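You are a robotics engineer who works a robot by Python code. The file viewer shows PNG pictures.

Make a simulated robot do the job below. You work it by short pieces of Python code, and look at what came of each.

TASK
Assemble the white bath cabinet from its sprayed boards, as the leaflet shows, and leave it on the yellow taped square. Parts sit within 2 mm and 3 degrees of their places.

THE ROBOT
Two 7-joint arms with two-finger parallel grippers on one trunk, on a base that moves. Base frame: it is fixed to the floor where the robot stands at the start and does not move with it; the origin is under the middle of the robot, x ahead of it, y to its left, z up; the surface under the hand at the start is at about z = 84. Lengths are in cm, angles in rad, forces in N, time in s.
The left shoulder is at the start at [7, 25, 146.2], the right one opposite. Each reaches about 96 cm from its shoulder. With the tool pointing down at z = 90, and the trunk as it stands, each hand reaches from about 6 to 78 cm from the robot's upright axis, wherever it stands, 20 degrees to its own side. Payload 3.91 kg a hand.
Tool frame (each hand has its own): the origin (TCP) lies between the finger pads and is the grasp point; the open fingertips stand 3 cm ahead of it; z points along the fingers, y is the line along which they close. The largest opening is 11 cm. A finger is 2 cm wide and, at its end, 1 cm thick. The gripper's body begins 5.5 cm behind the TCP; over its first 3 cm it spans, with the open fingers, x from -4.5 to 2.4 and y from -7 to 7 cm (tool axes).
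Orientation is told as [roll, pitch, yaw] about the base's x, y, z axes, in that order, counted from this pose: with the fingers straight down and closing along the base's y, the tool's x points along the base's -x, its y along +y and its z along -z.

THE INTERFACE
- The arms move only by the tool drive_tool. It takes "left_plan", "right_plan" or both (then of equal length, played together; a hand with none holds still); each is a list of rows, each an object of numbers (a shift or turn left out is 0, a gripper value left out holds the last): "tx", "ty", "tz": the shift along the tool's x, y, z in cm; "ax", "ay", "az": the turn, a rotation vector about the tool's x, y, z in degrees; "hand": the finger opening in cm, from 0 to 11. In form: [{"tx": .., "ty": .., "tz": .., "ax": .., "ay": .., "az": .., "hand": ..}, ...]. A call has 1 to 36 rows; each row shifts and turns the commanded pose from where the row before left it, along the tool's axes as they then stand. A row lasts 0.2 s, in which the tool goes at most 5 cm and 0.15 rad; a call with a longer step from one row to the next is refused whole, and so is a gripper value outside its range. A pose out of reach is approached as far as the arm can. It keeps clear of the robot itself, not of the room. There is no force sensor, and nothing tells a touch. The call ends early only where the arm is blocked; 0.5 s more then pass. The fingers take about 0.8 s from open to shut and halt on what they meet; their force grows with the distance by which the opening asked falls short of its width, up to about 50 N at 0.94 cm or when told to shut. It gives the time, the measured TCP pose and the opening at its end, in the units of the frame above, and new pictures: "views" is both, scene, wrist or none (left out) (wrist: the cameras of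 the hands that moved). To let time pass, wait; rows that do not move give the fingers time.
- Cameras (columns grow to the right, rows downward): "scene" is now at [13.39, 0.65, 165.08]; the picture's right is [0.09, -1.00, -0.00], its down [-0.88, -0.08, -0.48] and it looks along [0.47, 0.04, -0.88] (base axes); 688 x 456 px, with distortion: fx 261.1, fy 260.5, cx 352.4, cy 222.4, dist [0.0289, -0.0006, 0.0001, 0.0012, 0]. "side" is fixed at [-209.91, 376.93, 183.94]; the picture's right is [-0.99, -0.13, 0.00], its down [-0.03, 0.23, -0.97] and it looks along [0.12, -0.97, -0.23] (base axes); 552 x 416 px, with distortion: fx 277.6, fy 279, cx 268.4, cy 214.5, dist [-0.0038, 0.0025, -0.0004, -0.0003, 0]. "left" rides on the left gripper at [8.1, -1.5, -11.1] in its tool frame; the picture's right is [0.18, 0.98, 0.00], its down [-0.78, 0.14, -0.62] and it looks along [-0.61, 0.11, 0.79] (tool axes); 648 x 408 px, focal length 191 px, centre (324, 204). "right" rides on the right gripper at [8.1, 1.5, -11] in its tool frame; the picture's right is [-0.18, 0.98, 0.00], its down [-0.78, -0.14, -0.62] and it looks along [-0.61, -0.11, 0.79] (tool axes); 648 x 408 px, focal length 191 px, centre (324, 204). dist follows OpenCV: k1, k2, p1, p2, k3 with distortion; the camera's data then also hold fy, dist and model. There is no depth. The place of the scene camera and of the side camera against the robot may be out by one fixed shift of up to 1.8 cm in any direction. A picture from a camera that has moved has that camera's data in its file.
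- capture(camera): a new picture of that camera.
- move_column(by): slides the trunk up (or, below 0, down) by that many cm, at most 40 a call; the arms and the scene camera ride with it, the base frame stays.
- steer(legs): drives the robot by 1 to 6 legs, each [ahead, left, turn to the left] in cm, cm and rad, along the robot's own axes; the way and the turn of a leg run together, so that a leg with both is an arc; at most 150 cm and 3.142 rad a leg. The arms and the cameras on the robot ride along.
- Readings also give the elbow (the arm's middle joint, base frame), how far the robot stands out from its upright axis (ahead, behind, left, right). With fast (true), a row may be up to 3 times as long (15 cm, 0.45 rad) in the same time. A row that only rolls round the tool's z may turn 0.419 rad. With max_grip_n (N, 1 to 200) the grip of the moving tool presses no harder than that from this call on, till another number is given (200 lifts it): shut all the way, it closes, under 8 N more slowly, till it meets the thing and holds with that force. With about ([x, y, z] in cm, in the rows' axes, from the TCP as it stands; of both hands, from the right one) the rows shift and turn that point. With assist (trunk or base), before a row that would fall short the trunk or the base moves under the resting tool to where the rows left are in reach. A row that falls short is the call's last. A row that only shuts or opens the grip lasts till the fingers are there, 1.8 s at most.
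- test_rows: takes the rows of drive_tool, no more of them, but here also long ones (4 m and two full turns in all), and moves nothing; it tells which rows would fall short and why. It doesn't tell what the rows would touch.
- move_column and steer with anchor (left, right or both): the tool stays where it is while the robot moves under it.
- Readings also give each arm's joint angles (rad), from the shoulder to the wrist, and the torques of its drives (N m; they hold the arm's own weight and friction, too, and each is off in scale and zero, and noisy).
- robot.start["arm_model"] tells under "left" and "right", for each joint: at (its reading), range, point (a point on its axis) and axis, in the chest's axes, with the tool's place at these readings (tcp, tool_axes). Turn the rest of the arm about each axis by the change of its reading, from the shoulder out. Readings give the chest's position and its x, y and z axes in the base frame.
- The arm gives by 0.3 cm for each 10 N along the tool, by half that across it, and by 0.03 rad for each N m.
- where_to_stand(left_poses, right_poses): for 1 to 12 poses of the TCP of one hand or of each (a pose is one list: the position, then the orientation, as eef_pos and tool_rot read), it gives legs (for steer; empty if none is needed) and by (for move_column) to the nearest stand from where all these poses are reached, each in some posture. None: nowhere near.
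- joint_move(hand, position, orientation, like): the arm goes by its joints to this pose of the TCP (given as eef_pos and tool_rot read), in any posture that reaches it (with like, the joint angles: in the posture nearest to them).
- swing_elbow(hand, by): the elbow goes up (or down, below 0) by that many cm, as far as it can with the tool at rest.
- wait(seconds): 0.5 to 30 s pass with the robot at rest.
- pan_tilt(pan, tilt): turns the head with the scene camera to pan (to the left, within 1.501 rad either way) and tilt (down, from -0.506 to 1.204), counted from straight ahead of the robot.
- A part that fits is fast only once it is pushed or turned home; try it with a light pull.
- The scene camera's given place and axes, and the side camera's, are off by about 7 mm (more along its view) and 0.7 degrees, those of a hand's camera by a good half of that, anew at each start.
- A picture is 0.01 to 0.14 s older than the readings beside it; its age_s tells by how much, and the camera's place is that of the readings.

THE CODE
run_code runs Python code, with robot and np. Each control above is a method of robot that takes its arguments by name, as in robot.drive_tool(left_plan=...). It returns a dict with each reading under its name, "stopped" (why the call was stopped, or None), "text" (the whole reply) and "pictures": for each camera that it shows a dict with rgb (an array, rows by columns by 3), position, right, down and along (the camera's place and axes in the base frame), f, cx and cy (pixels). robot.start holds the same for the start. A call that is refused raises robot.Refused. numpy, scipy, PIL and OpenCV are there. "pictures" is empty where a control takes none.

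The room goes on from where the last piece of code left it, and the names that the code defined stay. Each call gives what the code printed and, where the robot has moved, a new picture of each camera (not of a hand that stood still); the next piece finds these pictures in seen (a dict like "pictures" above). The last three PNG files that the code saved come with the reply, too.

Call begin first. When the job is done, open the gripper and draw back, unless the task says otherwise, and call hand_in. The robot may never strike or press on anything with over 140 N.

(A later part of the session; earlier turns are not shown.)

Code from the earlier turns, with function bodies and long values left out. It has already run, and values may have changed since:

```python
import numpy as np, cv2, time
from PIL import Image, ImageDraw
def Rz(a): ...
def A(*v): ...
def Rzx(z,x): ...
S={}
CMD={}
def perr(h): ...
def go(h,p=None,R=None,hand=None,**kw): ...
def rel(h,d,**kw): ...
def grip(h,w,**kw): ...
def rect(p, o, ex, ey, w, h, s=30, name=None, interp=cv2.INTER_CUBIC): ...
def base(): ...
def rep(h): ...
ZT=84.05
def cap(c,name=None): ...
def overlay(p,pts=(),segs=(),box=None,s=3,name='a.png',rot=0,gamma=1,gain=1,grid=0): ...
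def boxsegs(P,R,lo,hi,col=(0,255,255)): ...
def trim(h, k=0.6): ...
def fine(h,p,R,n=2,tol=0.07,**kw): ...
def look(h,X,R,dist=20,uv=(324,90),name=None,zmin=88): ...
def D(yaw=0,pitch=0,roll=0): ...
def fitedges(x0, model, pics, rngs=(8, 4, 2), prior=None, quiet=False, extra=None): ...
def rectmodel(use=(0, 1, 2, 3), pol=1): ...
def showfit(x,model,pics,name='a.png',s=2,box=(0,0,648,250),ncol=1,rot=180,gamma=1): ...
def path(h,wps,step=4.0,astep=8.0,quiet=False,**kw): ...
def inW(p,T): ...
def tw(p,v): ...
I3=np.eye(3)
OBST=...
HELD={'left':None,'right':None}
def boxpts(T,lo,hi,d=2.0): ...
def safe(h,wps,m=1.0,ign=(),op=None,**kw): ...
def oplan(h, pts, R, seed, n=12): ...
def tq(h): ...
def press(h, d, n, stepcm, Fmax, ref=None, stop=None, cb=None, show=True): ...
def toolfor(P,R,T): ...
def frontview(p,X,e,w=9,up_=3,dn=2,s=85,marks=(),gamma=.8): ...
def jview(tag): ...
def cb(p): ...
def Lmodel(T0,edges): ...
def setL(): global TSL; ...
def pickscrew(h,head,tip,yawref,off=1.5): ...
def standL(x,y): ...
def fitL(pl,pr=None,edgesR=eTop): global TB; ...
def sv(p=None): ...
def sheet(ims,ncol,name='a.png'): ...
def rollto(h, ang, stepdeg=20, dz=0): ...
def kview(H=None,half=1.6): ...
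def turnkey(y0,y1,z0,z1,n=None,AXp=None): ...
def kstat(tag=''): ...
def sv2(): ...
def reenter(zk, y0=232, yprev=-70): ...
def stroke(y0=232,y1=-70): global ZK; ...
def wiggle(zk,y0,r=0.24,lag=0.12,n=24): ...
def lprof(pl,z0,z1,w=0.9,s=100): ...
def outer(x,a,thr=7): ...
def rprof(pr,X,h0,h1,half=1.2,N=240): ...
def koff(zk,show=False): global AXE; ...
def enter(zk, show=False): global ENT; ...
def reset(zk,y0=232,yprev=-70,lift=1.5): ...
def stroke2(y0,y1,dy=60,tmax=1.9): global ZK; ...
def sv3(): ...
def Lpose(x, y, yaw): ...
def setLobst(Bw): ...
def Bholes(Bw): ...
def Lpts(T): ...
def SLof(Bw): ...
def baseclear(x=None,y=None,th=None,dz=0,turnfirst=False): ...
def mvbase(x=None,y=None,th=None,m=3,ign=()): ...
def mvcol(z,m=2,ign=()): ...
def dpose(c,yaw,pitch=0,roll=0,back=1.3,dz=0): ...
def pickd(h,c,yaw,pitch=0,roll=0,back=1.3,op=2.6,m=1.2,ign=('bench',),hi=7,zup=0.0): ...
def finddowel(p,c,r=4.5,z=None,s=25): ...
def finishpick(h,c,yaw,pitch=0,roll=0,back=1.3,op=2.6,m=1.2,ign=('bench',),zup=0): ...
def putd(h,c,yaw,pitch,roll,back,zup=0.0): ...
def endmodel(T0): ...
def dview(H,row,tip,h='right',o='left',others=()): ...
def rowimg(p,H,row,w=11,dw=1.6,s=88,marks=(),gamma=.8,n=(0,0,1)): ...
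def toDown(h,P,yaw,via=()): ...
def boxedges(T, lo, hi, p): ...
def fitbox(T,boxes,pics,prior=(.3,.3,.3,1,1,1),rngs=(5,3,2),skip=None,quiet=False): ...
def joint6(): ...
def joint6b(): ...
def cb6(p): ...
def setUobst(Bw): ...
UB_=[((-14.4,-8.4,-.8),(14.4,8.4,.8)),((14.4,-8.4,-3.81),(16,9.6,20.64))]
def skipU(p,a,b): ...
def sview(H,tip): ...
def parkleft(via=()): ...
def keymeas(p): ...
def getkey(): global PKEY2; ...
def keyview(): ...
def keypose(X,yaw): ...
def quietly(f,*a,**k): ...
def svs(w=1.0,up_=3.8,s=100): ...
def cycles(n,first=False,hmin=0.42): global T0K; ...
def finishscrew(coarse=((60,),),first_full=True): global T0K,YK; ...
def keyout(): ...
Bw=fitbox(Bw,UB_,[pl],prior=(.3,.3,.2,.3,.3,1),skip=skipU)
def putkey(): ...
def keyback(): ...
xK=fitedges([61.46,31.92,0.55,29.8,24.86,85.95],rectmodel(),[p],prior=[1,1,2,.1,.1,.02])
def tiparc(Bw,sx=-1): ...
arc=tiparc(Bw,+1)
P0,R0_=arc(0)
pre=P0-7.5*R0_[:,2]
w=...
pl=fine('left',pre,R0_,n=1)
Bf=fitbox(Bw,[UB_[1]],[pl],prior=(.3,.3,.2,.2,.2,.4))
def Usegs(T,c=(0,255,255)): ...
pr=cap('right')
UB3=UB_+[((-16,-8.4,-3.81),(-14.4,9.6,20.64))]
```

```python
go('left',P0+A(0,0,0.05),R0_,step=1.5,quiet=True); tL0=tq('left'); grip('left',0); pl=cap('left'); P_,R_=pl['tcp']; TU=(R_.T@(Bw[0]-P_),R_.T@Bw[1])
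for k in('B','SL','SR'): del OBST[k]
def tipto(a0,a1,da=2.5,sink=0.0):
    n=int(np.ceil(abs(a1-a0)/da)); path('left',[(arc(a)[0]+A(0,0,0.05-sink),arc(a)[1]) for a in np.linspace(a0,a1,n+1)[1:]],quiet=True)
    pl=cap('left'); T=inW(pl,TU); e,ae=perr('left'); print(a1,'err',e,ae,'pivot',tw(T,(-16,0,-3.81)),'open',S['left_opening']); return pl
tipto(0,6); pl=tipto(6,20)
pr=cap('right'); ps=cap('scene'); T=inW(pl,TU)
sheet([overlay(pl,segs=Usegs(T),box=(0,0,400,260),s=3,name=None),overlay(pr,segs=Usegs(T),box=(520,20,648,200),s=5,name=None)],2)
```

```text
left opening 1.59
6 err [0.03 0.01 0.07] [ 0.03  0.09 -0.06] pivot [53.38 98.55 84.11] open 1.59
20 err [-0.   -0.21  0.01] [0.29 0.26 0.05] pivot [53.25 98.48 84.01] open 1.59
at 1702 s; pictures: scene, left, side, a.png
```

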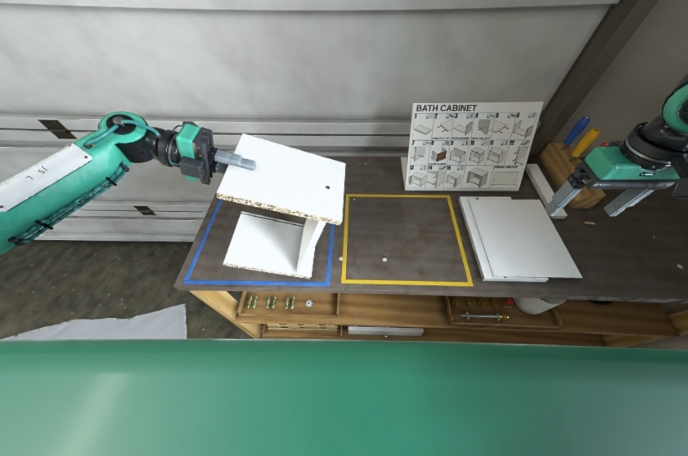

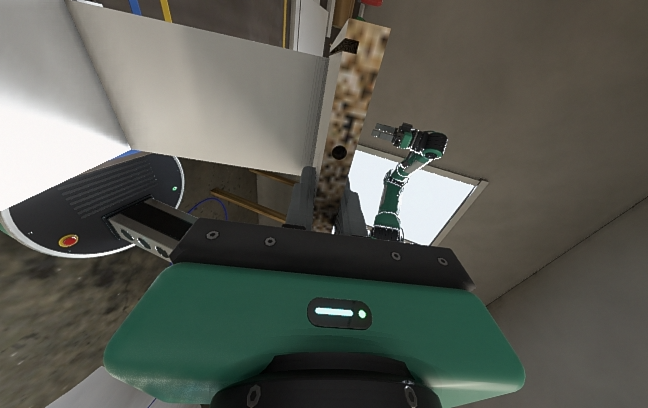

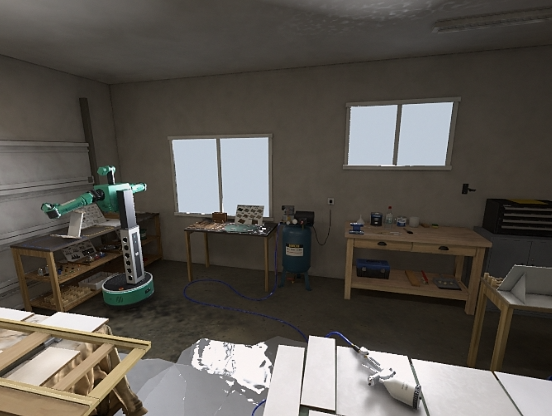

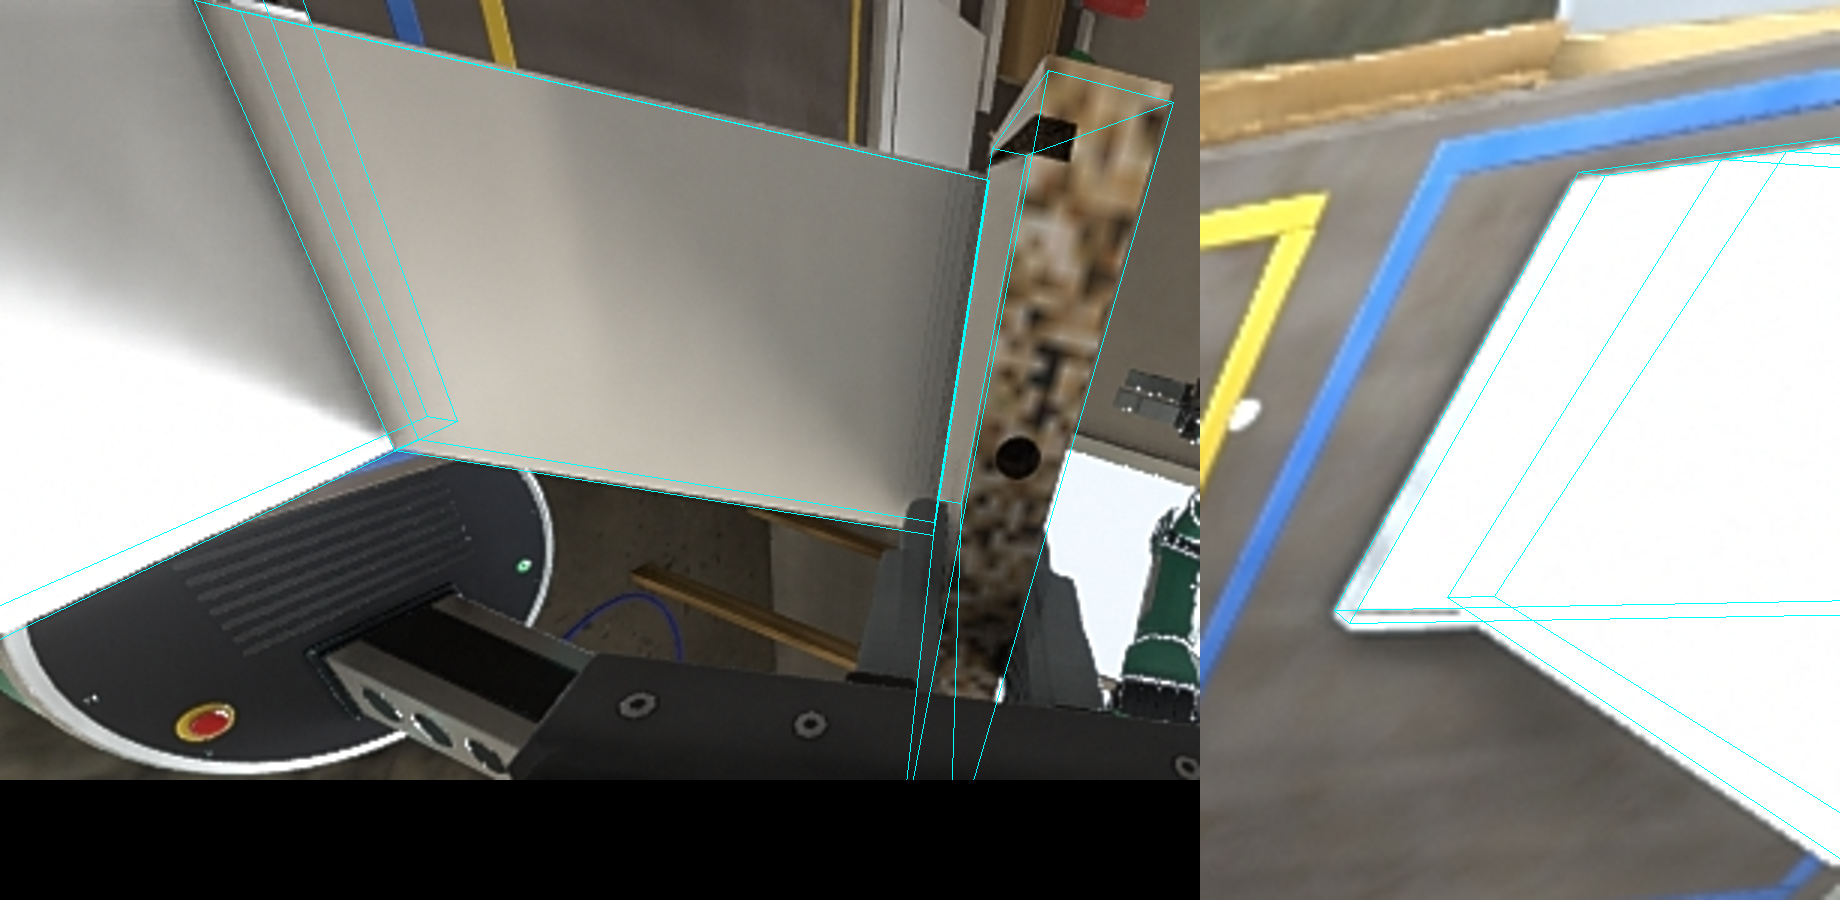

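```python
tipto(20,50); tipto(50,80); tipto(80,87.5,1.5); pl=tipto(87.5,89,0.7)
log=press('left',(0,0,-1),6,0.18,8)
pl=cap('left'); T=inW(pl,TU); print(T[0],T[1]); rep('left')
```

```text
50 err [ 0.22 -0.32 -0.17] [0.89 0.15 0.51] pivot [53.35 98.7  83.88] open 1.59
80 err [ 0.1  -0.35 -0.32] [ 0.68  0.09 -0.06] pivot [53.35 98.61 83.89] open 1.59
87.5 err [ 0.36  0.04 -0.11] [0.46 0.15 0.28] pivot [53.46 98.78 83.95] open 1.59
89 err [ 0.47  0.02 -0.06] [0.33 0.09 0.34] pivot [53.54 98.75 83.89] open 1.59
press (travel,lag,N) [(0.1, 0.08, -1), (0.33, 0.03, 2), (0.37, 0.17, 6), (0.37, 0.35, 13)]
[53.52 82.9  87.75] [[ 0.  1. -0.]
 [-1.  0.  0.]
 [ 0.  0.  1.]]
left pos [ 53.79  67.73 106.57] err [ 0.18 -0.16  0.25] aerr [ 1.08 -0.02  0.11] open 1.59 q [ 1.37 -0.06 -1.64  1.36 -1.76  1.46  1.42] elb [ 46. 104. 130.]
at 1713 s; pictures: scene, left, side
```

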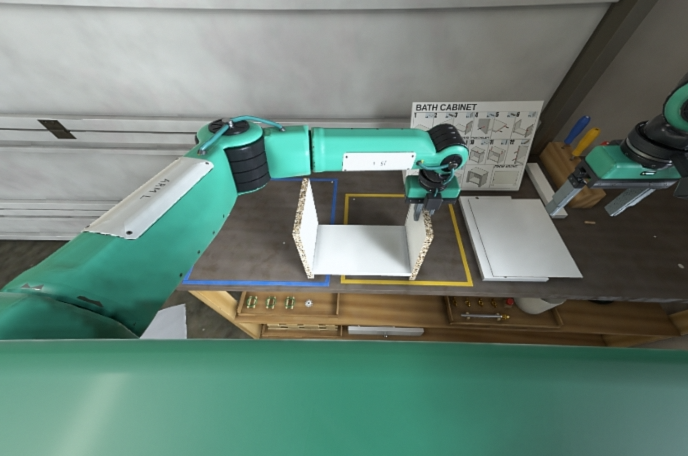

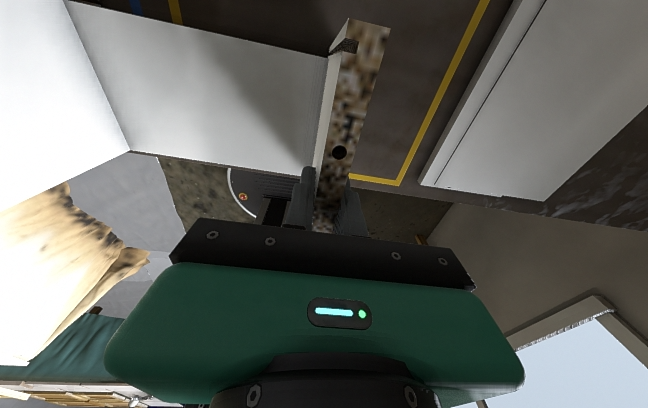

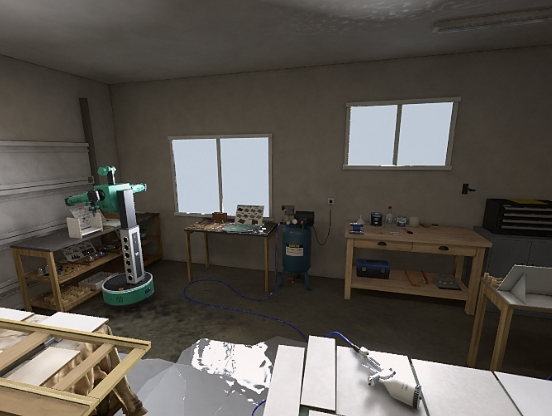

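```python
go('left',CMD['left'][0]+A(0,0,0.25),arc(90)[1],quiet=True); T=inW(cap('left'),TU); grip('left',4.5)
Cw=(A(T[0][0],T[0][1],ZT+3.81),Rz(np.degrees(np.arctan2(T[1][1,1],T[1][0,1])))@np.c_[A(0,-1,0),A(1,0,0),A(0,0,1)])
def setCobst(Cw):
    OBST['B']=(Cw[0],Cw[1],A(-14.4,-8.4,-.8),A(14.4,8.4,.8)); OBST['SL']=(Cw[0],Cw[1],A(-16,-8.4,-3.81),A(-14.4,9.6,20.64)); OBST['SR']=(Cw[0],Cw[1],A(14.4,-8.4,-3.81),A(16,9.6,20.64))
p1=cap('left')
rel('left',(0,0,7),step=2,quiet=True); trim('left'); setCobst(Cw); p2=cap('left')
safe('left',[(CMD['left'][0]+A(0,15.2,3),CMD['left'][1])],m=1,quiet=True); p3=cap('left')
safe('left',[(CMD['left'][0]+A(0,15.2,-3),CMD['left'][1])],m=1,quiet=True); p4=cap('left')
def topmodel(Cw):
    def m(x,p):
        P=Cw[0]+A(x[0],x[1],x[3]); R=Rz(x[2])@Cw[1]; c=lambda *a:P+R@A(*a); E=[]
        for s in(-1,1):
            E+=[(c(s*16,-8.4,20.64),c(s*16,9.6,20.64),None,0),(c(s*14.4,-8.4,20.64),c(s*14.4,8.4,20.64),None,0),(c(s*14.4,9.6,20.64),c(s*16,9.6,20.64),None,0),(c(s*14.4,-8.4,20.64),c(s*16,-8.4,20.64),None,0)]
        m.T=(P,R); return E
    return m
m=topmodel(Cw); x=fitedges(np.zeros(4),m,[p2,p3,p4],rngs=(6,3,2),prior=[.4,.4,1,.1]); m(x,p2); Cw=m.T; setCobst(Cw); print(Cw[0],np.degrees(np.arctan2(Cw[1][1,1],Cw[1][0,1])))
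def edgeimg(p,T,s_,z=20.64,s=100,y0=-9.4,y1=10.6):
    a=rect(p,tw(T,(s_*15.2+1.6,y0,z)),T[1][:,1],-T[1][:,0],y1-y0,3.2,s); im=Image.fromarray((255*(a/255.)**0.7).astype(np.uint8)); d=ImageDraw.Draw(im)
    for k in range(0,91):
        u=(9.6-k/5-y0)*s; d.line([(u,0),(u,14 if k%5==0 else 7)],fill=(255,0,0))
        if k%5==0: d.text((u-4,15),str(k//5),fill=(255,0,0))
    for v in(.8,2.4): d.line([(0,v*s),(25,v*s)],fill=(255,0,0)); d.line([((y1-y0)*s-40,v*s),((y1-y0)*s,v*s)],fill=(255,0,0))
    return im
sheet([edgeimg(p,Cw,s_,s=98) for p,s_ in[(p1,1),(p2,1),(p4,-1)]],1)
```

```text
left opening 4.49
fit [0.121, 0.104, 0.005, -0.149] n 407 med 0.22
[53.64 83.   87.71] -0.0006829620026886638
at 1719 s; pictures: scene, left, side, a.png
```

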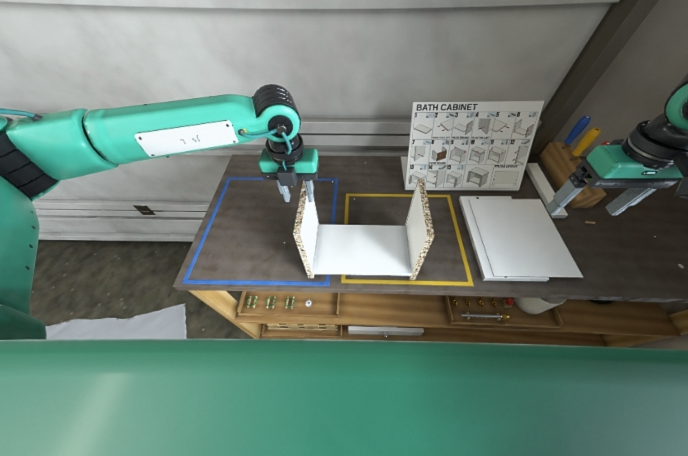

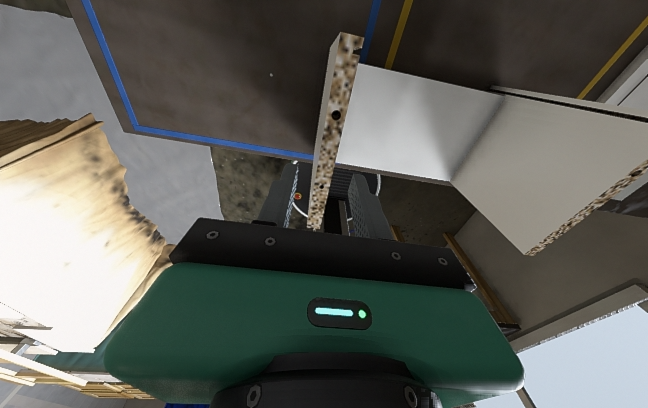

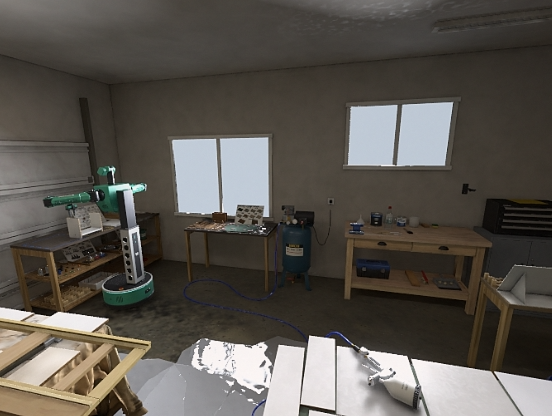

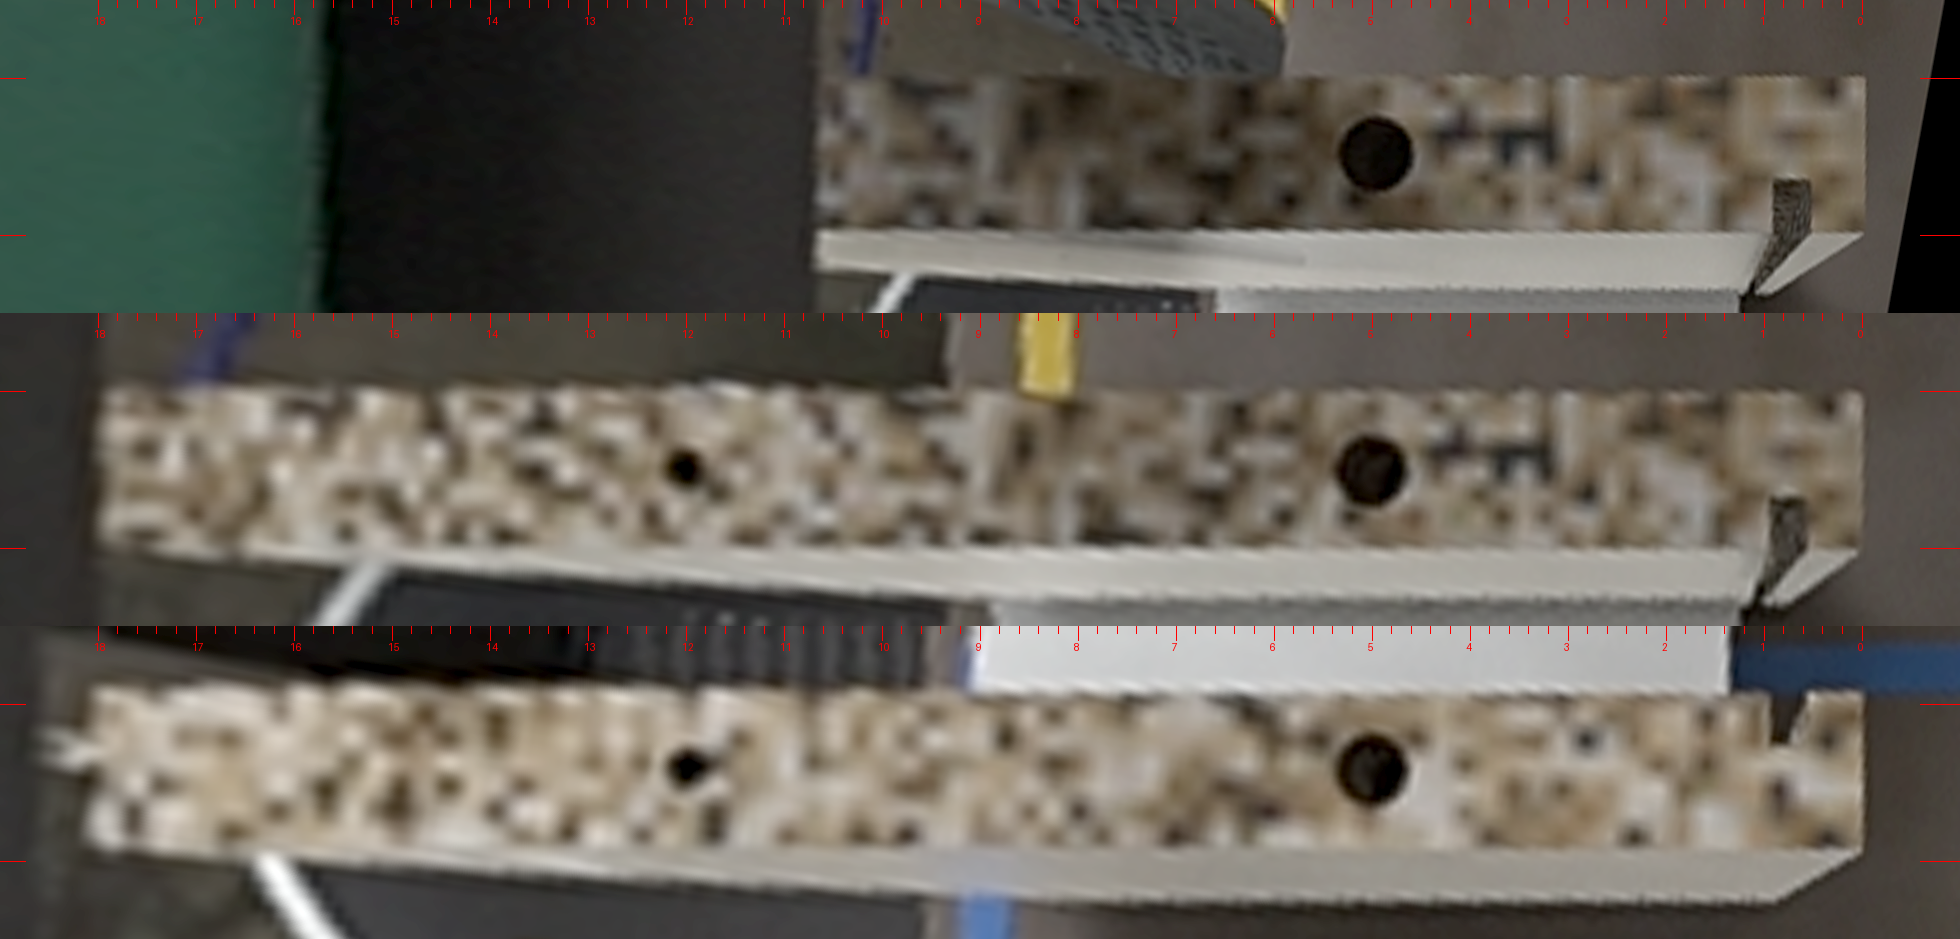

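```python
Cw=(A(53.62,82.95,ZT+3.81),Cw[1]); setCobst(Cw)
safe('left',[(A(44,104,124),D(230)),(A(38,112,126),D(270))],m=2,quiet=True); rep('left')
mvbase(0,60,0); rep('right')
R=D(0); Ps=A(63,35,85.95+3)
safe('right',[(Ps+A(0,0,5),R,6)],m=1.5,quiet=True); trim('right'); fine('right',Ps+A(0,0,0.7),R,n=1,step=1.5)
log=press('right',(0,0,-1),7,0.2,5)
rel('right',(-9.1,0,0),step=0.9); rel('right',(0,0,0.6),quiet=True); rel('right',(0,0,6),step=2,quiet=True); trim('right')
p=look('right',A(52,32,ZT+1.9),D(0,0),dist=33,uv=(324,100))
xK=fitedges([xK[0]-9,xK[1],xK[2],29.78,24.8,85.95],rectmodel(),[p],prior=[1,1,2,.03,.03,.02],rngs=(10,5,2)); showfit(xK,rectmodel(),[p],s=3)
```

```text
left pos [ 37.99 111.99 126.08] err [-0.01 -0.01  0.08] aerr [ 0.   -0.23  0.18] open 4.49 q [ 1.65  1.23 -1.4   2.4  -1.38  1.72  2.75] elb [ 22. 145. 139.]
baseW [ 0.04 60.11  0.65]
right pos [ 44.36  20.32 121.81] err [0. 0. 0.] aerr [0. 0. 0.] open 9.52 q [ 1.33  1.4  -1.22  2.17  1.6  -1.68  0.76] elb [ 16.  -4. 137.]
right fine [62.98 35.11 89.54] e [-0.02  0.11 -0.11] [ 0.19  0.02 -0.19]
press (travel,lag,N) [(0.21, -0.01, -3), (0.25, 0.15, 0), (0.54, 0.06, 0), (0.61, 0.19, 2), (0.58, 0.42, 6)]
right pos [53.88 35.09 88.8 ] err [-0.02  0.09  0.15] aerr [ 0.06 -0.17 -0.15] open 6.0 q [ 0.93  0.8  -1.48  1.66  1.08 -1.25  0.93] elb [ 31.   8. 120.]
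fit [52.736, 31.862, 0.738, 29.78, 24.755, 85.945] n 160 med 0.09
at 1738 s; pictures: scene, right, left, side, a.png
```

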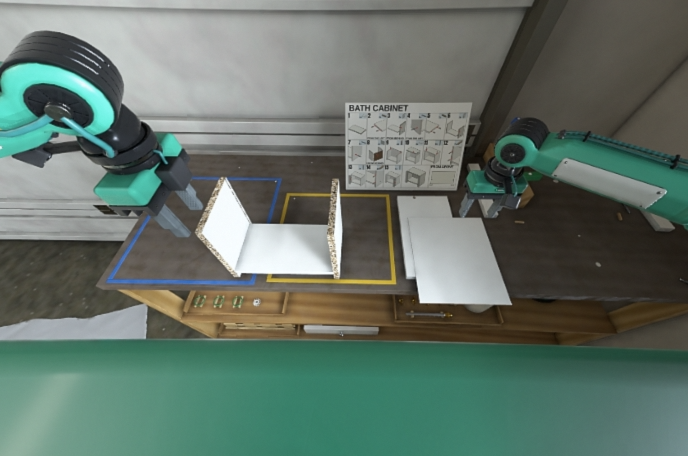

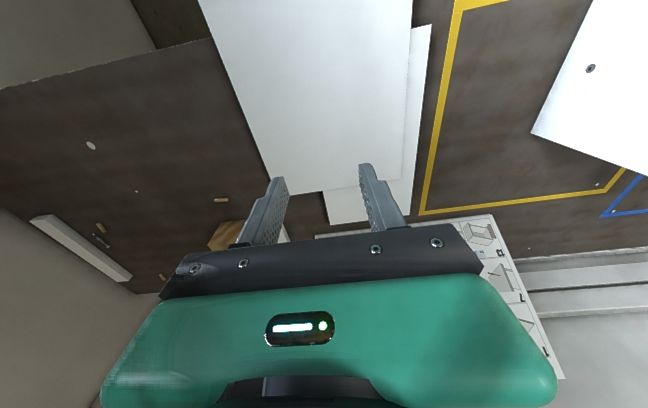

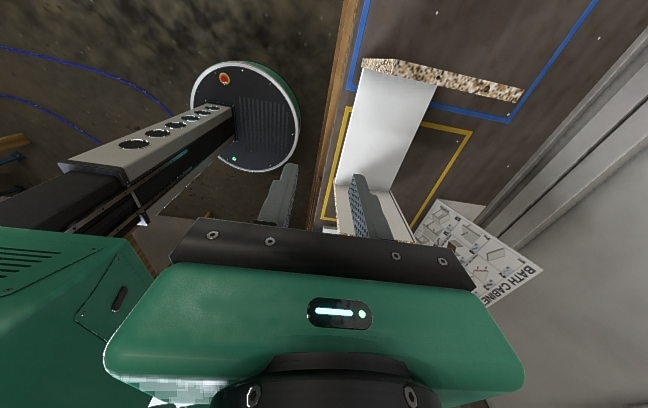

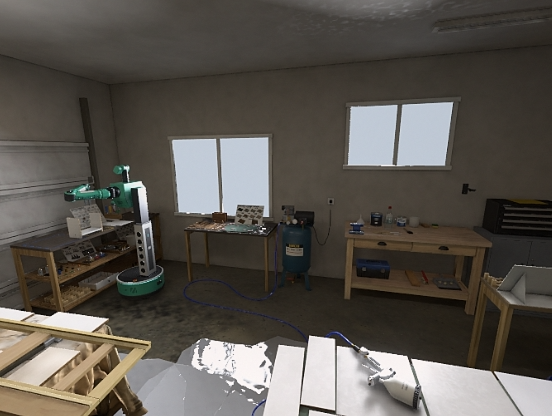

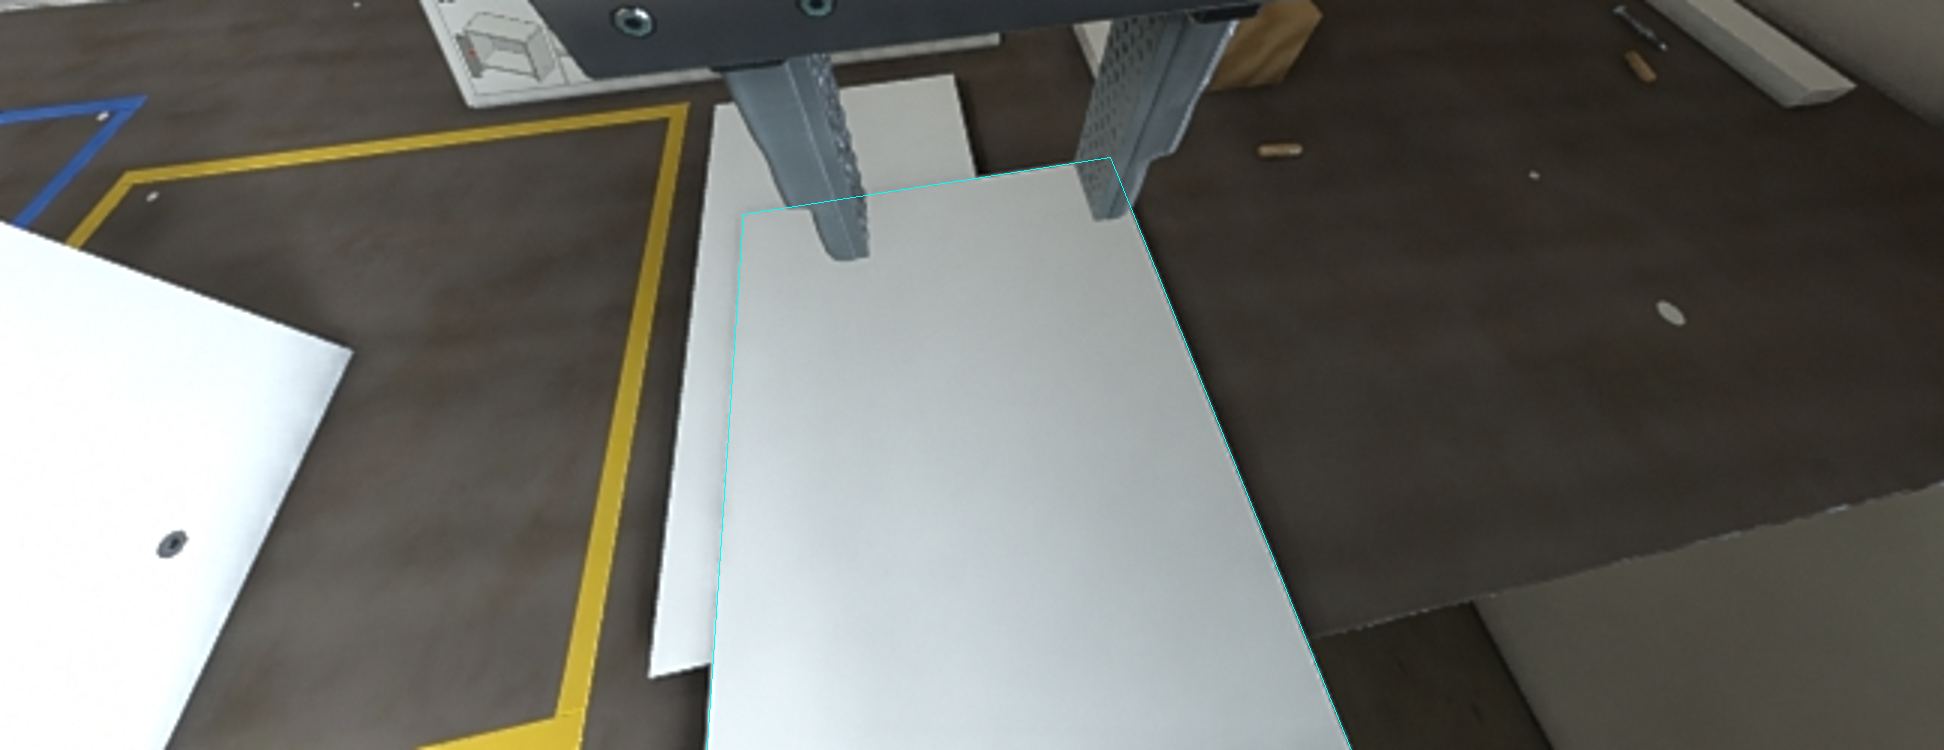

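```python
u=Rz(xK[2])[:,0]; v_=Rz(xK[2])[:,1]
# panel frame: X along its long side, Y to the brown side, Z along its short side
Kw=(A(xK[0],xK[1],85.8),np.c_[u,A(0,0,-1),v_]); KLO,KHI=A(-14.89,-.15,-12.4),A(14.89,.15,12.4); print(np.linalg.det(Kw[1]))
OBST['K']=(Kw[0],Kw[1],KLO,KHI); OBST['top']=(A(0,0,0),I3,A(45.6,28.8,84),A(77.9,47.2,85.65)); del OBST['topback']
Pg=tw(Kw,(-14.89+0.8,0,0)); Rg=Rzx(u,v_)
safe('right',[(A(45,30,108),D(0),3.0)],m=2,quiet=True); mvbase(-15,62,0); mvcol(132)
w=oplan('right',[A(28,31,100),Pg-8*u+A(0,0,4)],Rg,A(-0.25,0.2,0.3,1.7,1.9,-0.4,-0.1)); safe('right',w,m=2,quiet=True)
trim('right'); pr=fine('right',Pg-5.5*u,Rg); rep('right')
Kf=fitbox(Kw,[(KLO,KHI)],[pr],prior=(.1,.1,.3,.1,.1,.1))
overlay(pr,segs=boxsegs(*Kw,KLO,KHI),box=(250,0,420,260),s=5,rot=90,gamma=.8)
```

```text
1.0
baseW [-15.72  61.92  -0.26]
chest z 131.96
right fine [33.23 31.63 85.77] e [ 0.08  0.02 -0.03] [0.3  0.04 0.02]
right pos [33.32 31.69 85.79] err [ 0.18  0.08 -0.01] aerr [ 0.29 -0.01  0.02] open 2.99 q [-0.37 -0.02  0.17  1.77  2.33 -0.25 -0.73] elb [-22.  37.  94.]
fit [0.014, 1.264, 0.001, -0.01, 0.514, 0.015] n 138 med 0.1
at 1751 s; pictures: scene, right, left, side, a.png
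```

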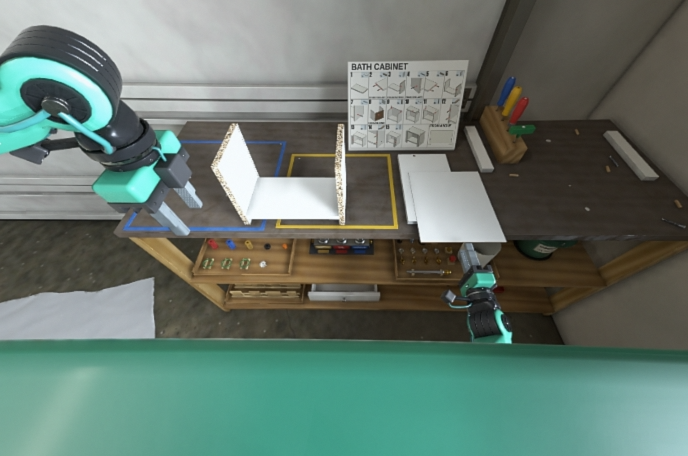

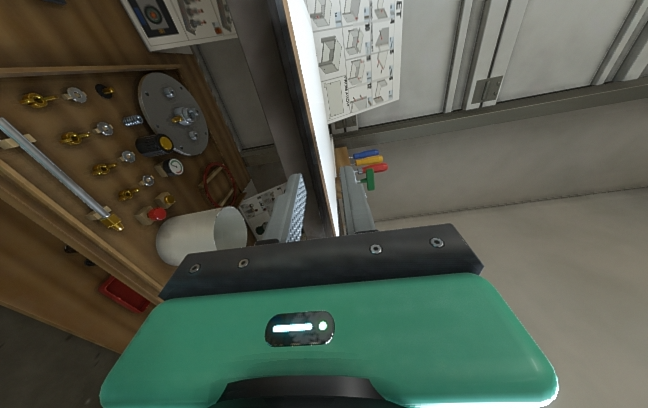

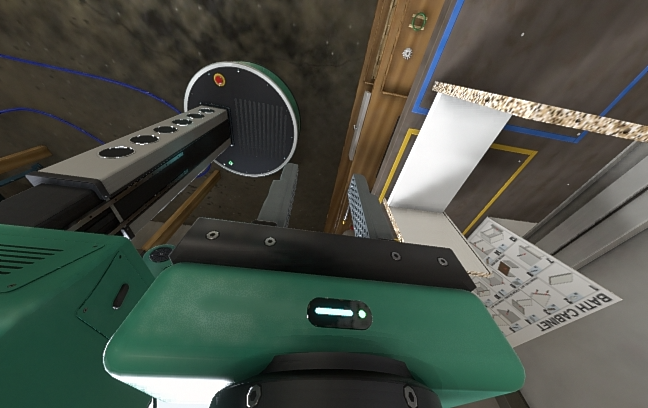

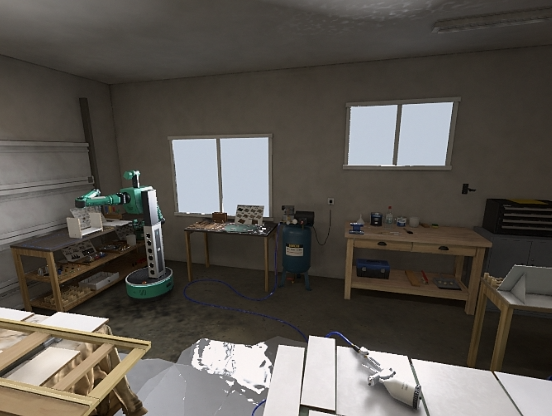

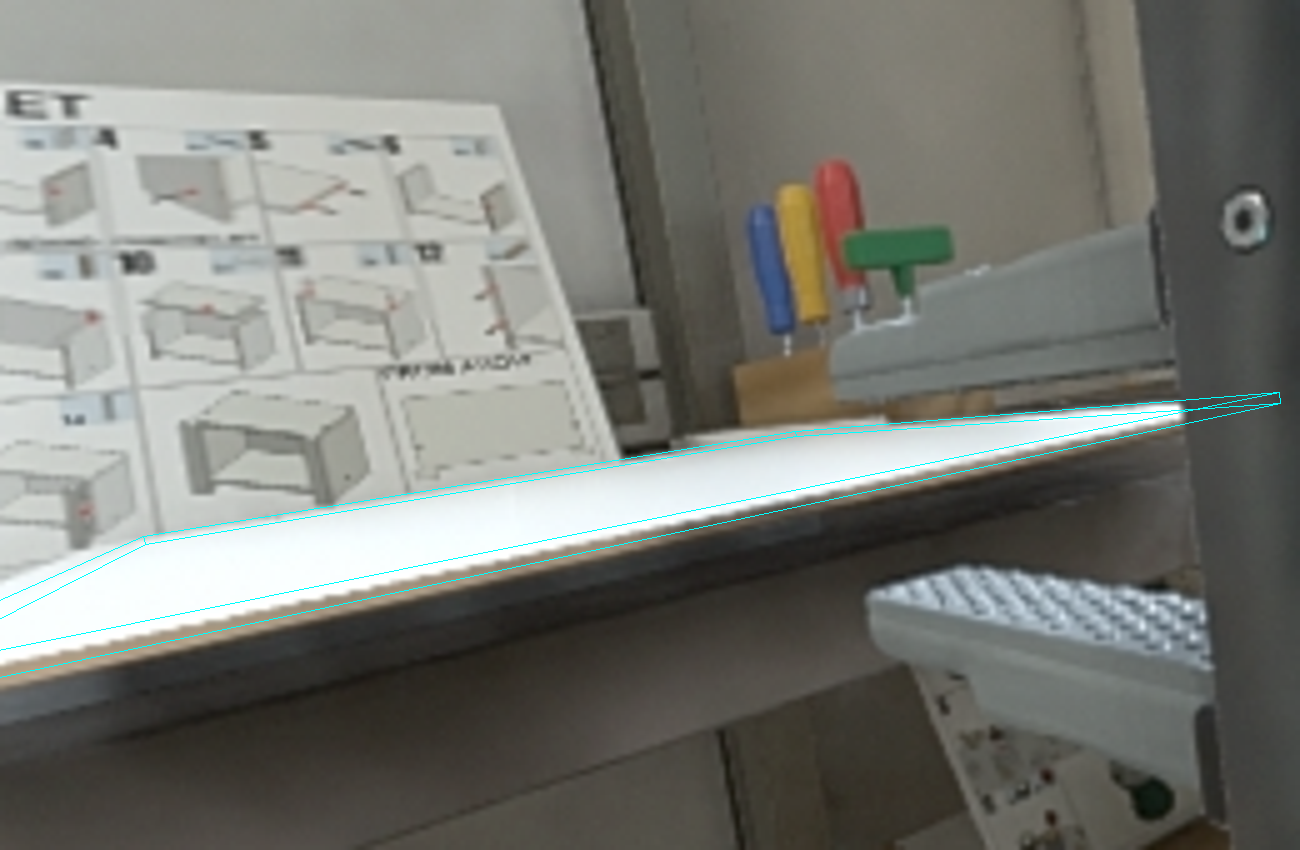

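```python
go('right',Pg+A(-0.1,0,-0.1),Rg,step=1.2,quiet=True); grip('right',0); pr=cap('right'); P_,R_=pr['tcp']
TKr=(R_.T@(Kw[0]-P_),R_.T@Kw[1]); TKr=(A(TKr[0][0],0,TKr[0][2]),TKr[1]); print(TKr)
del OBST['K']; HELD['right']=boxpts(TKr,KLO,KHI)
rel('right',(0,0,7),step=1.2); pr=cap('right')
overlay(pr,segs=boxsegs(*inW(pr,TKr),KLO,KHI),box=(250,0,420,260),s=5,rot=90,gamma=.8)
```

```text
right opening 0.26
(array([ 0.02,  0.  , 14.36]), array([[-0., -0.,  1.],
       [-0., -1., -0.],
       [ 1., -0.,  0.]]))
right pos [38.37 31.82 92.73] err [-0.17  0.14  0.03] aerr [0.23 0.16 0.08] open 0.26 q [-0.28  0.18 -0.    1.89  2.36  0.05 -0.61] elb [-18.  30.  94.]
at 1755 s; pictures: scene, right, side, a.png
```

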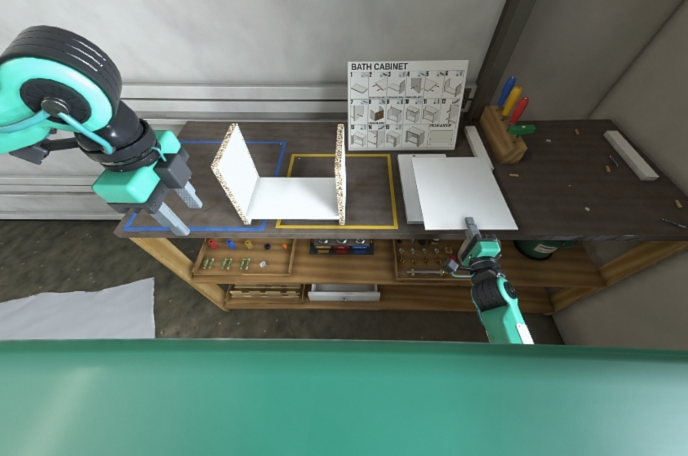

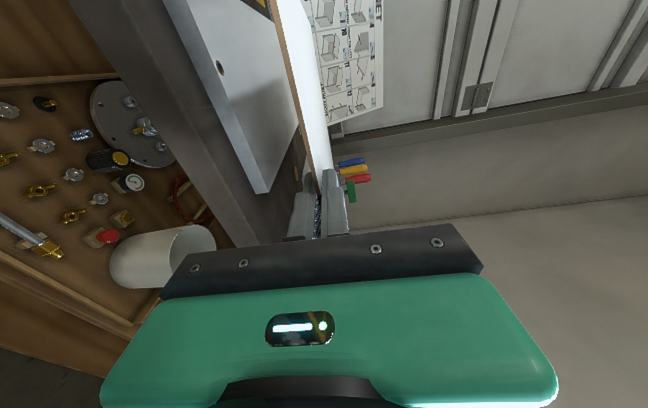

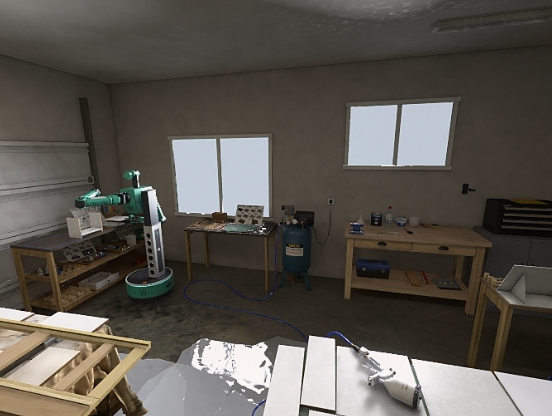

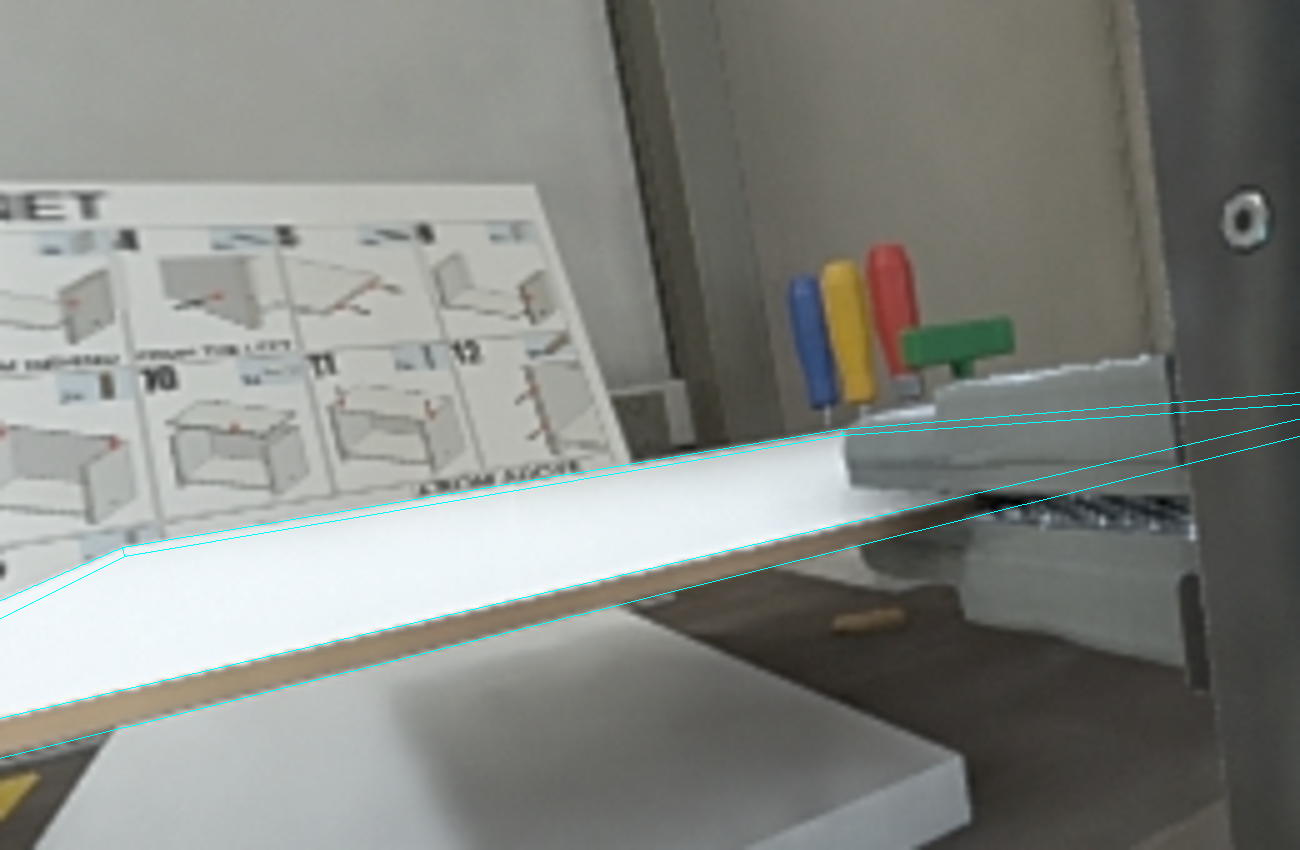

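```python
print(base(), S['chest position'])
rep('left'); rep('right')
print(TKr, KLO, KHI); print(Cw)
for k,v in OBST.items(): print(k,v[0],v[2],v[3])
ps=cap('scene'); pd_=cap('side'); pl=cap('left'); pr=cap('right')
sheet([ps['rgb'],pd_['rgb'],pl['rgb'],pr['rgb']],2,'a.png')
```

```text
[-15.72  61.92  -0.26] [-6.99, 63.64, 131.91]
left pos [ 22.66  90.74 120.38] err [ 0.07  0.08 -0.06] aerr [0. 0. 0.] open 4.49 q [ 1.65  1.22 -1.39  2.4  -1.37  1.72  2.75] elb [  7. 124. 134.]
right pos [38.37 31.82 92.73] err [-0.17  0.14  0.03] aerr [0.23 0.16 0.08] open 0.26 q [-0.28  0.18 -0.    1.89  2.36  0.05 -0.61] elb [-18.  30.  94.]
(array([ 0.02,  0.  , 14.36]), array([[-0., -0.,  1.],
       [-0., -1., -0.],
       [ 1., -0.,  0.]])) [-14.89  -0.15 -12.4 ] [14.89  0.15 12.4 ]
(array([53.62, 82.95, 87.86]), array([[-0.,  1.,  0.],
       [-1., -0.,  0.],
       [ 0.,  0.,  1.]]))
bench [0. 0. 0.] [ 41.95 -45.    70.  ] [102.   150.    84.05]
wall [0. 0. 0.] [-100.  -60.    0.] [110.  -45.2 250. ]
rear [0. 0. 0.] [102.3 -60.    0. ] [120. 200. 250.]
block [0. 0. 0.] [74.   2.7 84. ] [101.5   9.3  91. ]
tools [0. 0. 0.] [83.   4.5 91. ] [ 99.5   7.8 103.7]
leaf [81.5  44.9  84.05] [  0. -22.   0.] [ 6. 22. 31.]
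leaf2 [0. 0. 0.] [90.  22.9 84. ] [102.5  66.9 100. ]
key [0. 0. 0.] [76.  2. 92.] [79.5 10.5 98.8]
B [53.62 82.95 87.86] [-14.4  -8.4  -0.8] [14.4  8.4  0.8]
SL [53.62 82.95 87.86] [-16.    -8.4   -3.81] [-14.4    9.6   20.64]
SR [53.62 82.95 87.86] [14.4  -8.4  -3.81] [16.    9.6  20.64]
top [0. 0. 0.] [45.6 28.8 84. ] [77.9  47.2  85.65]
at 1755 s; pictures: a.png
```

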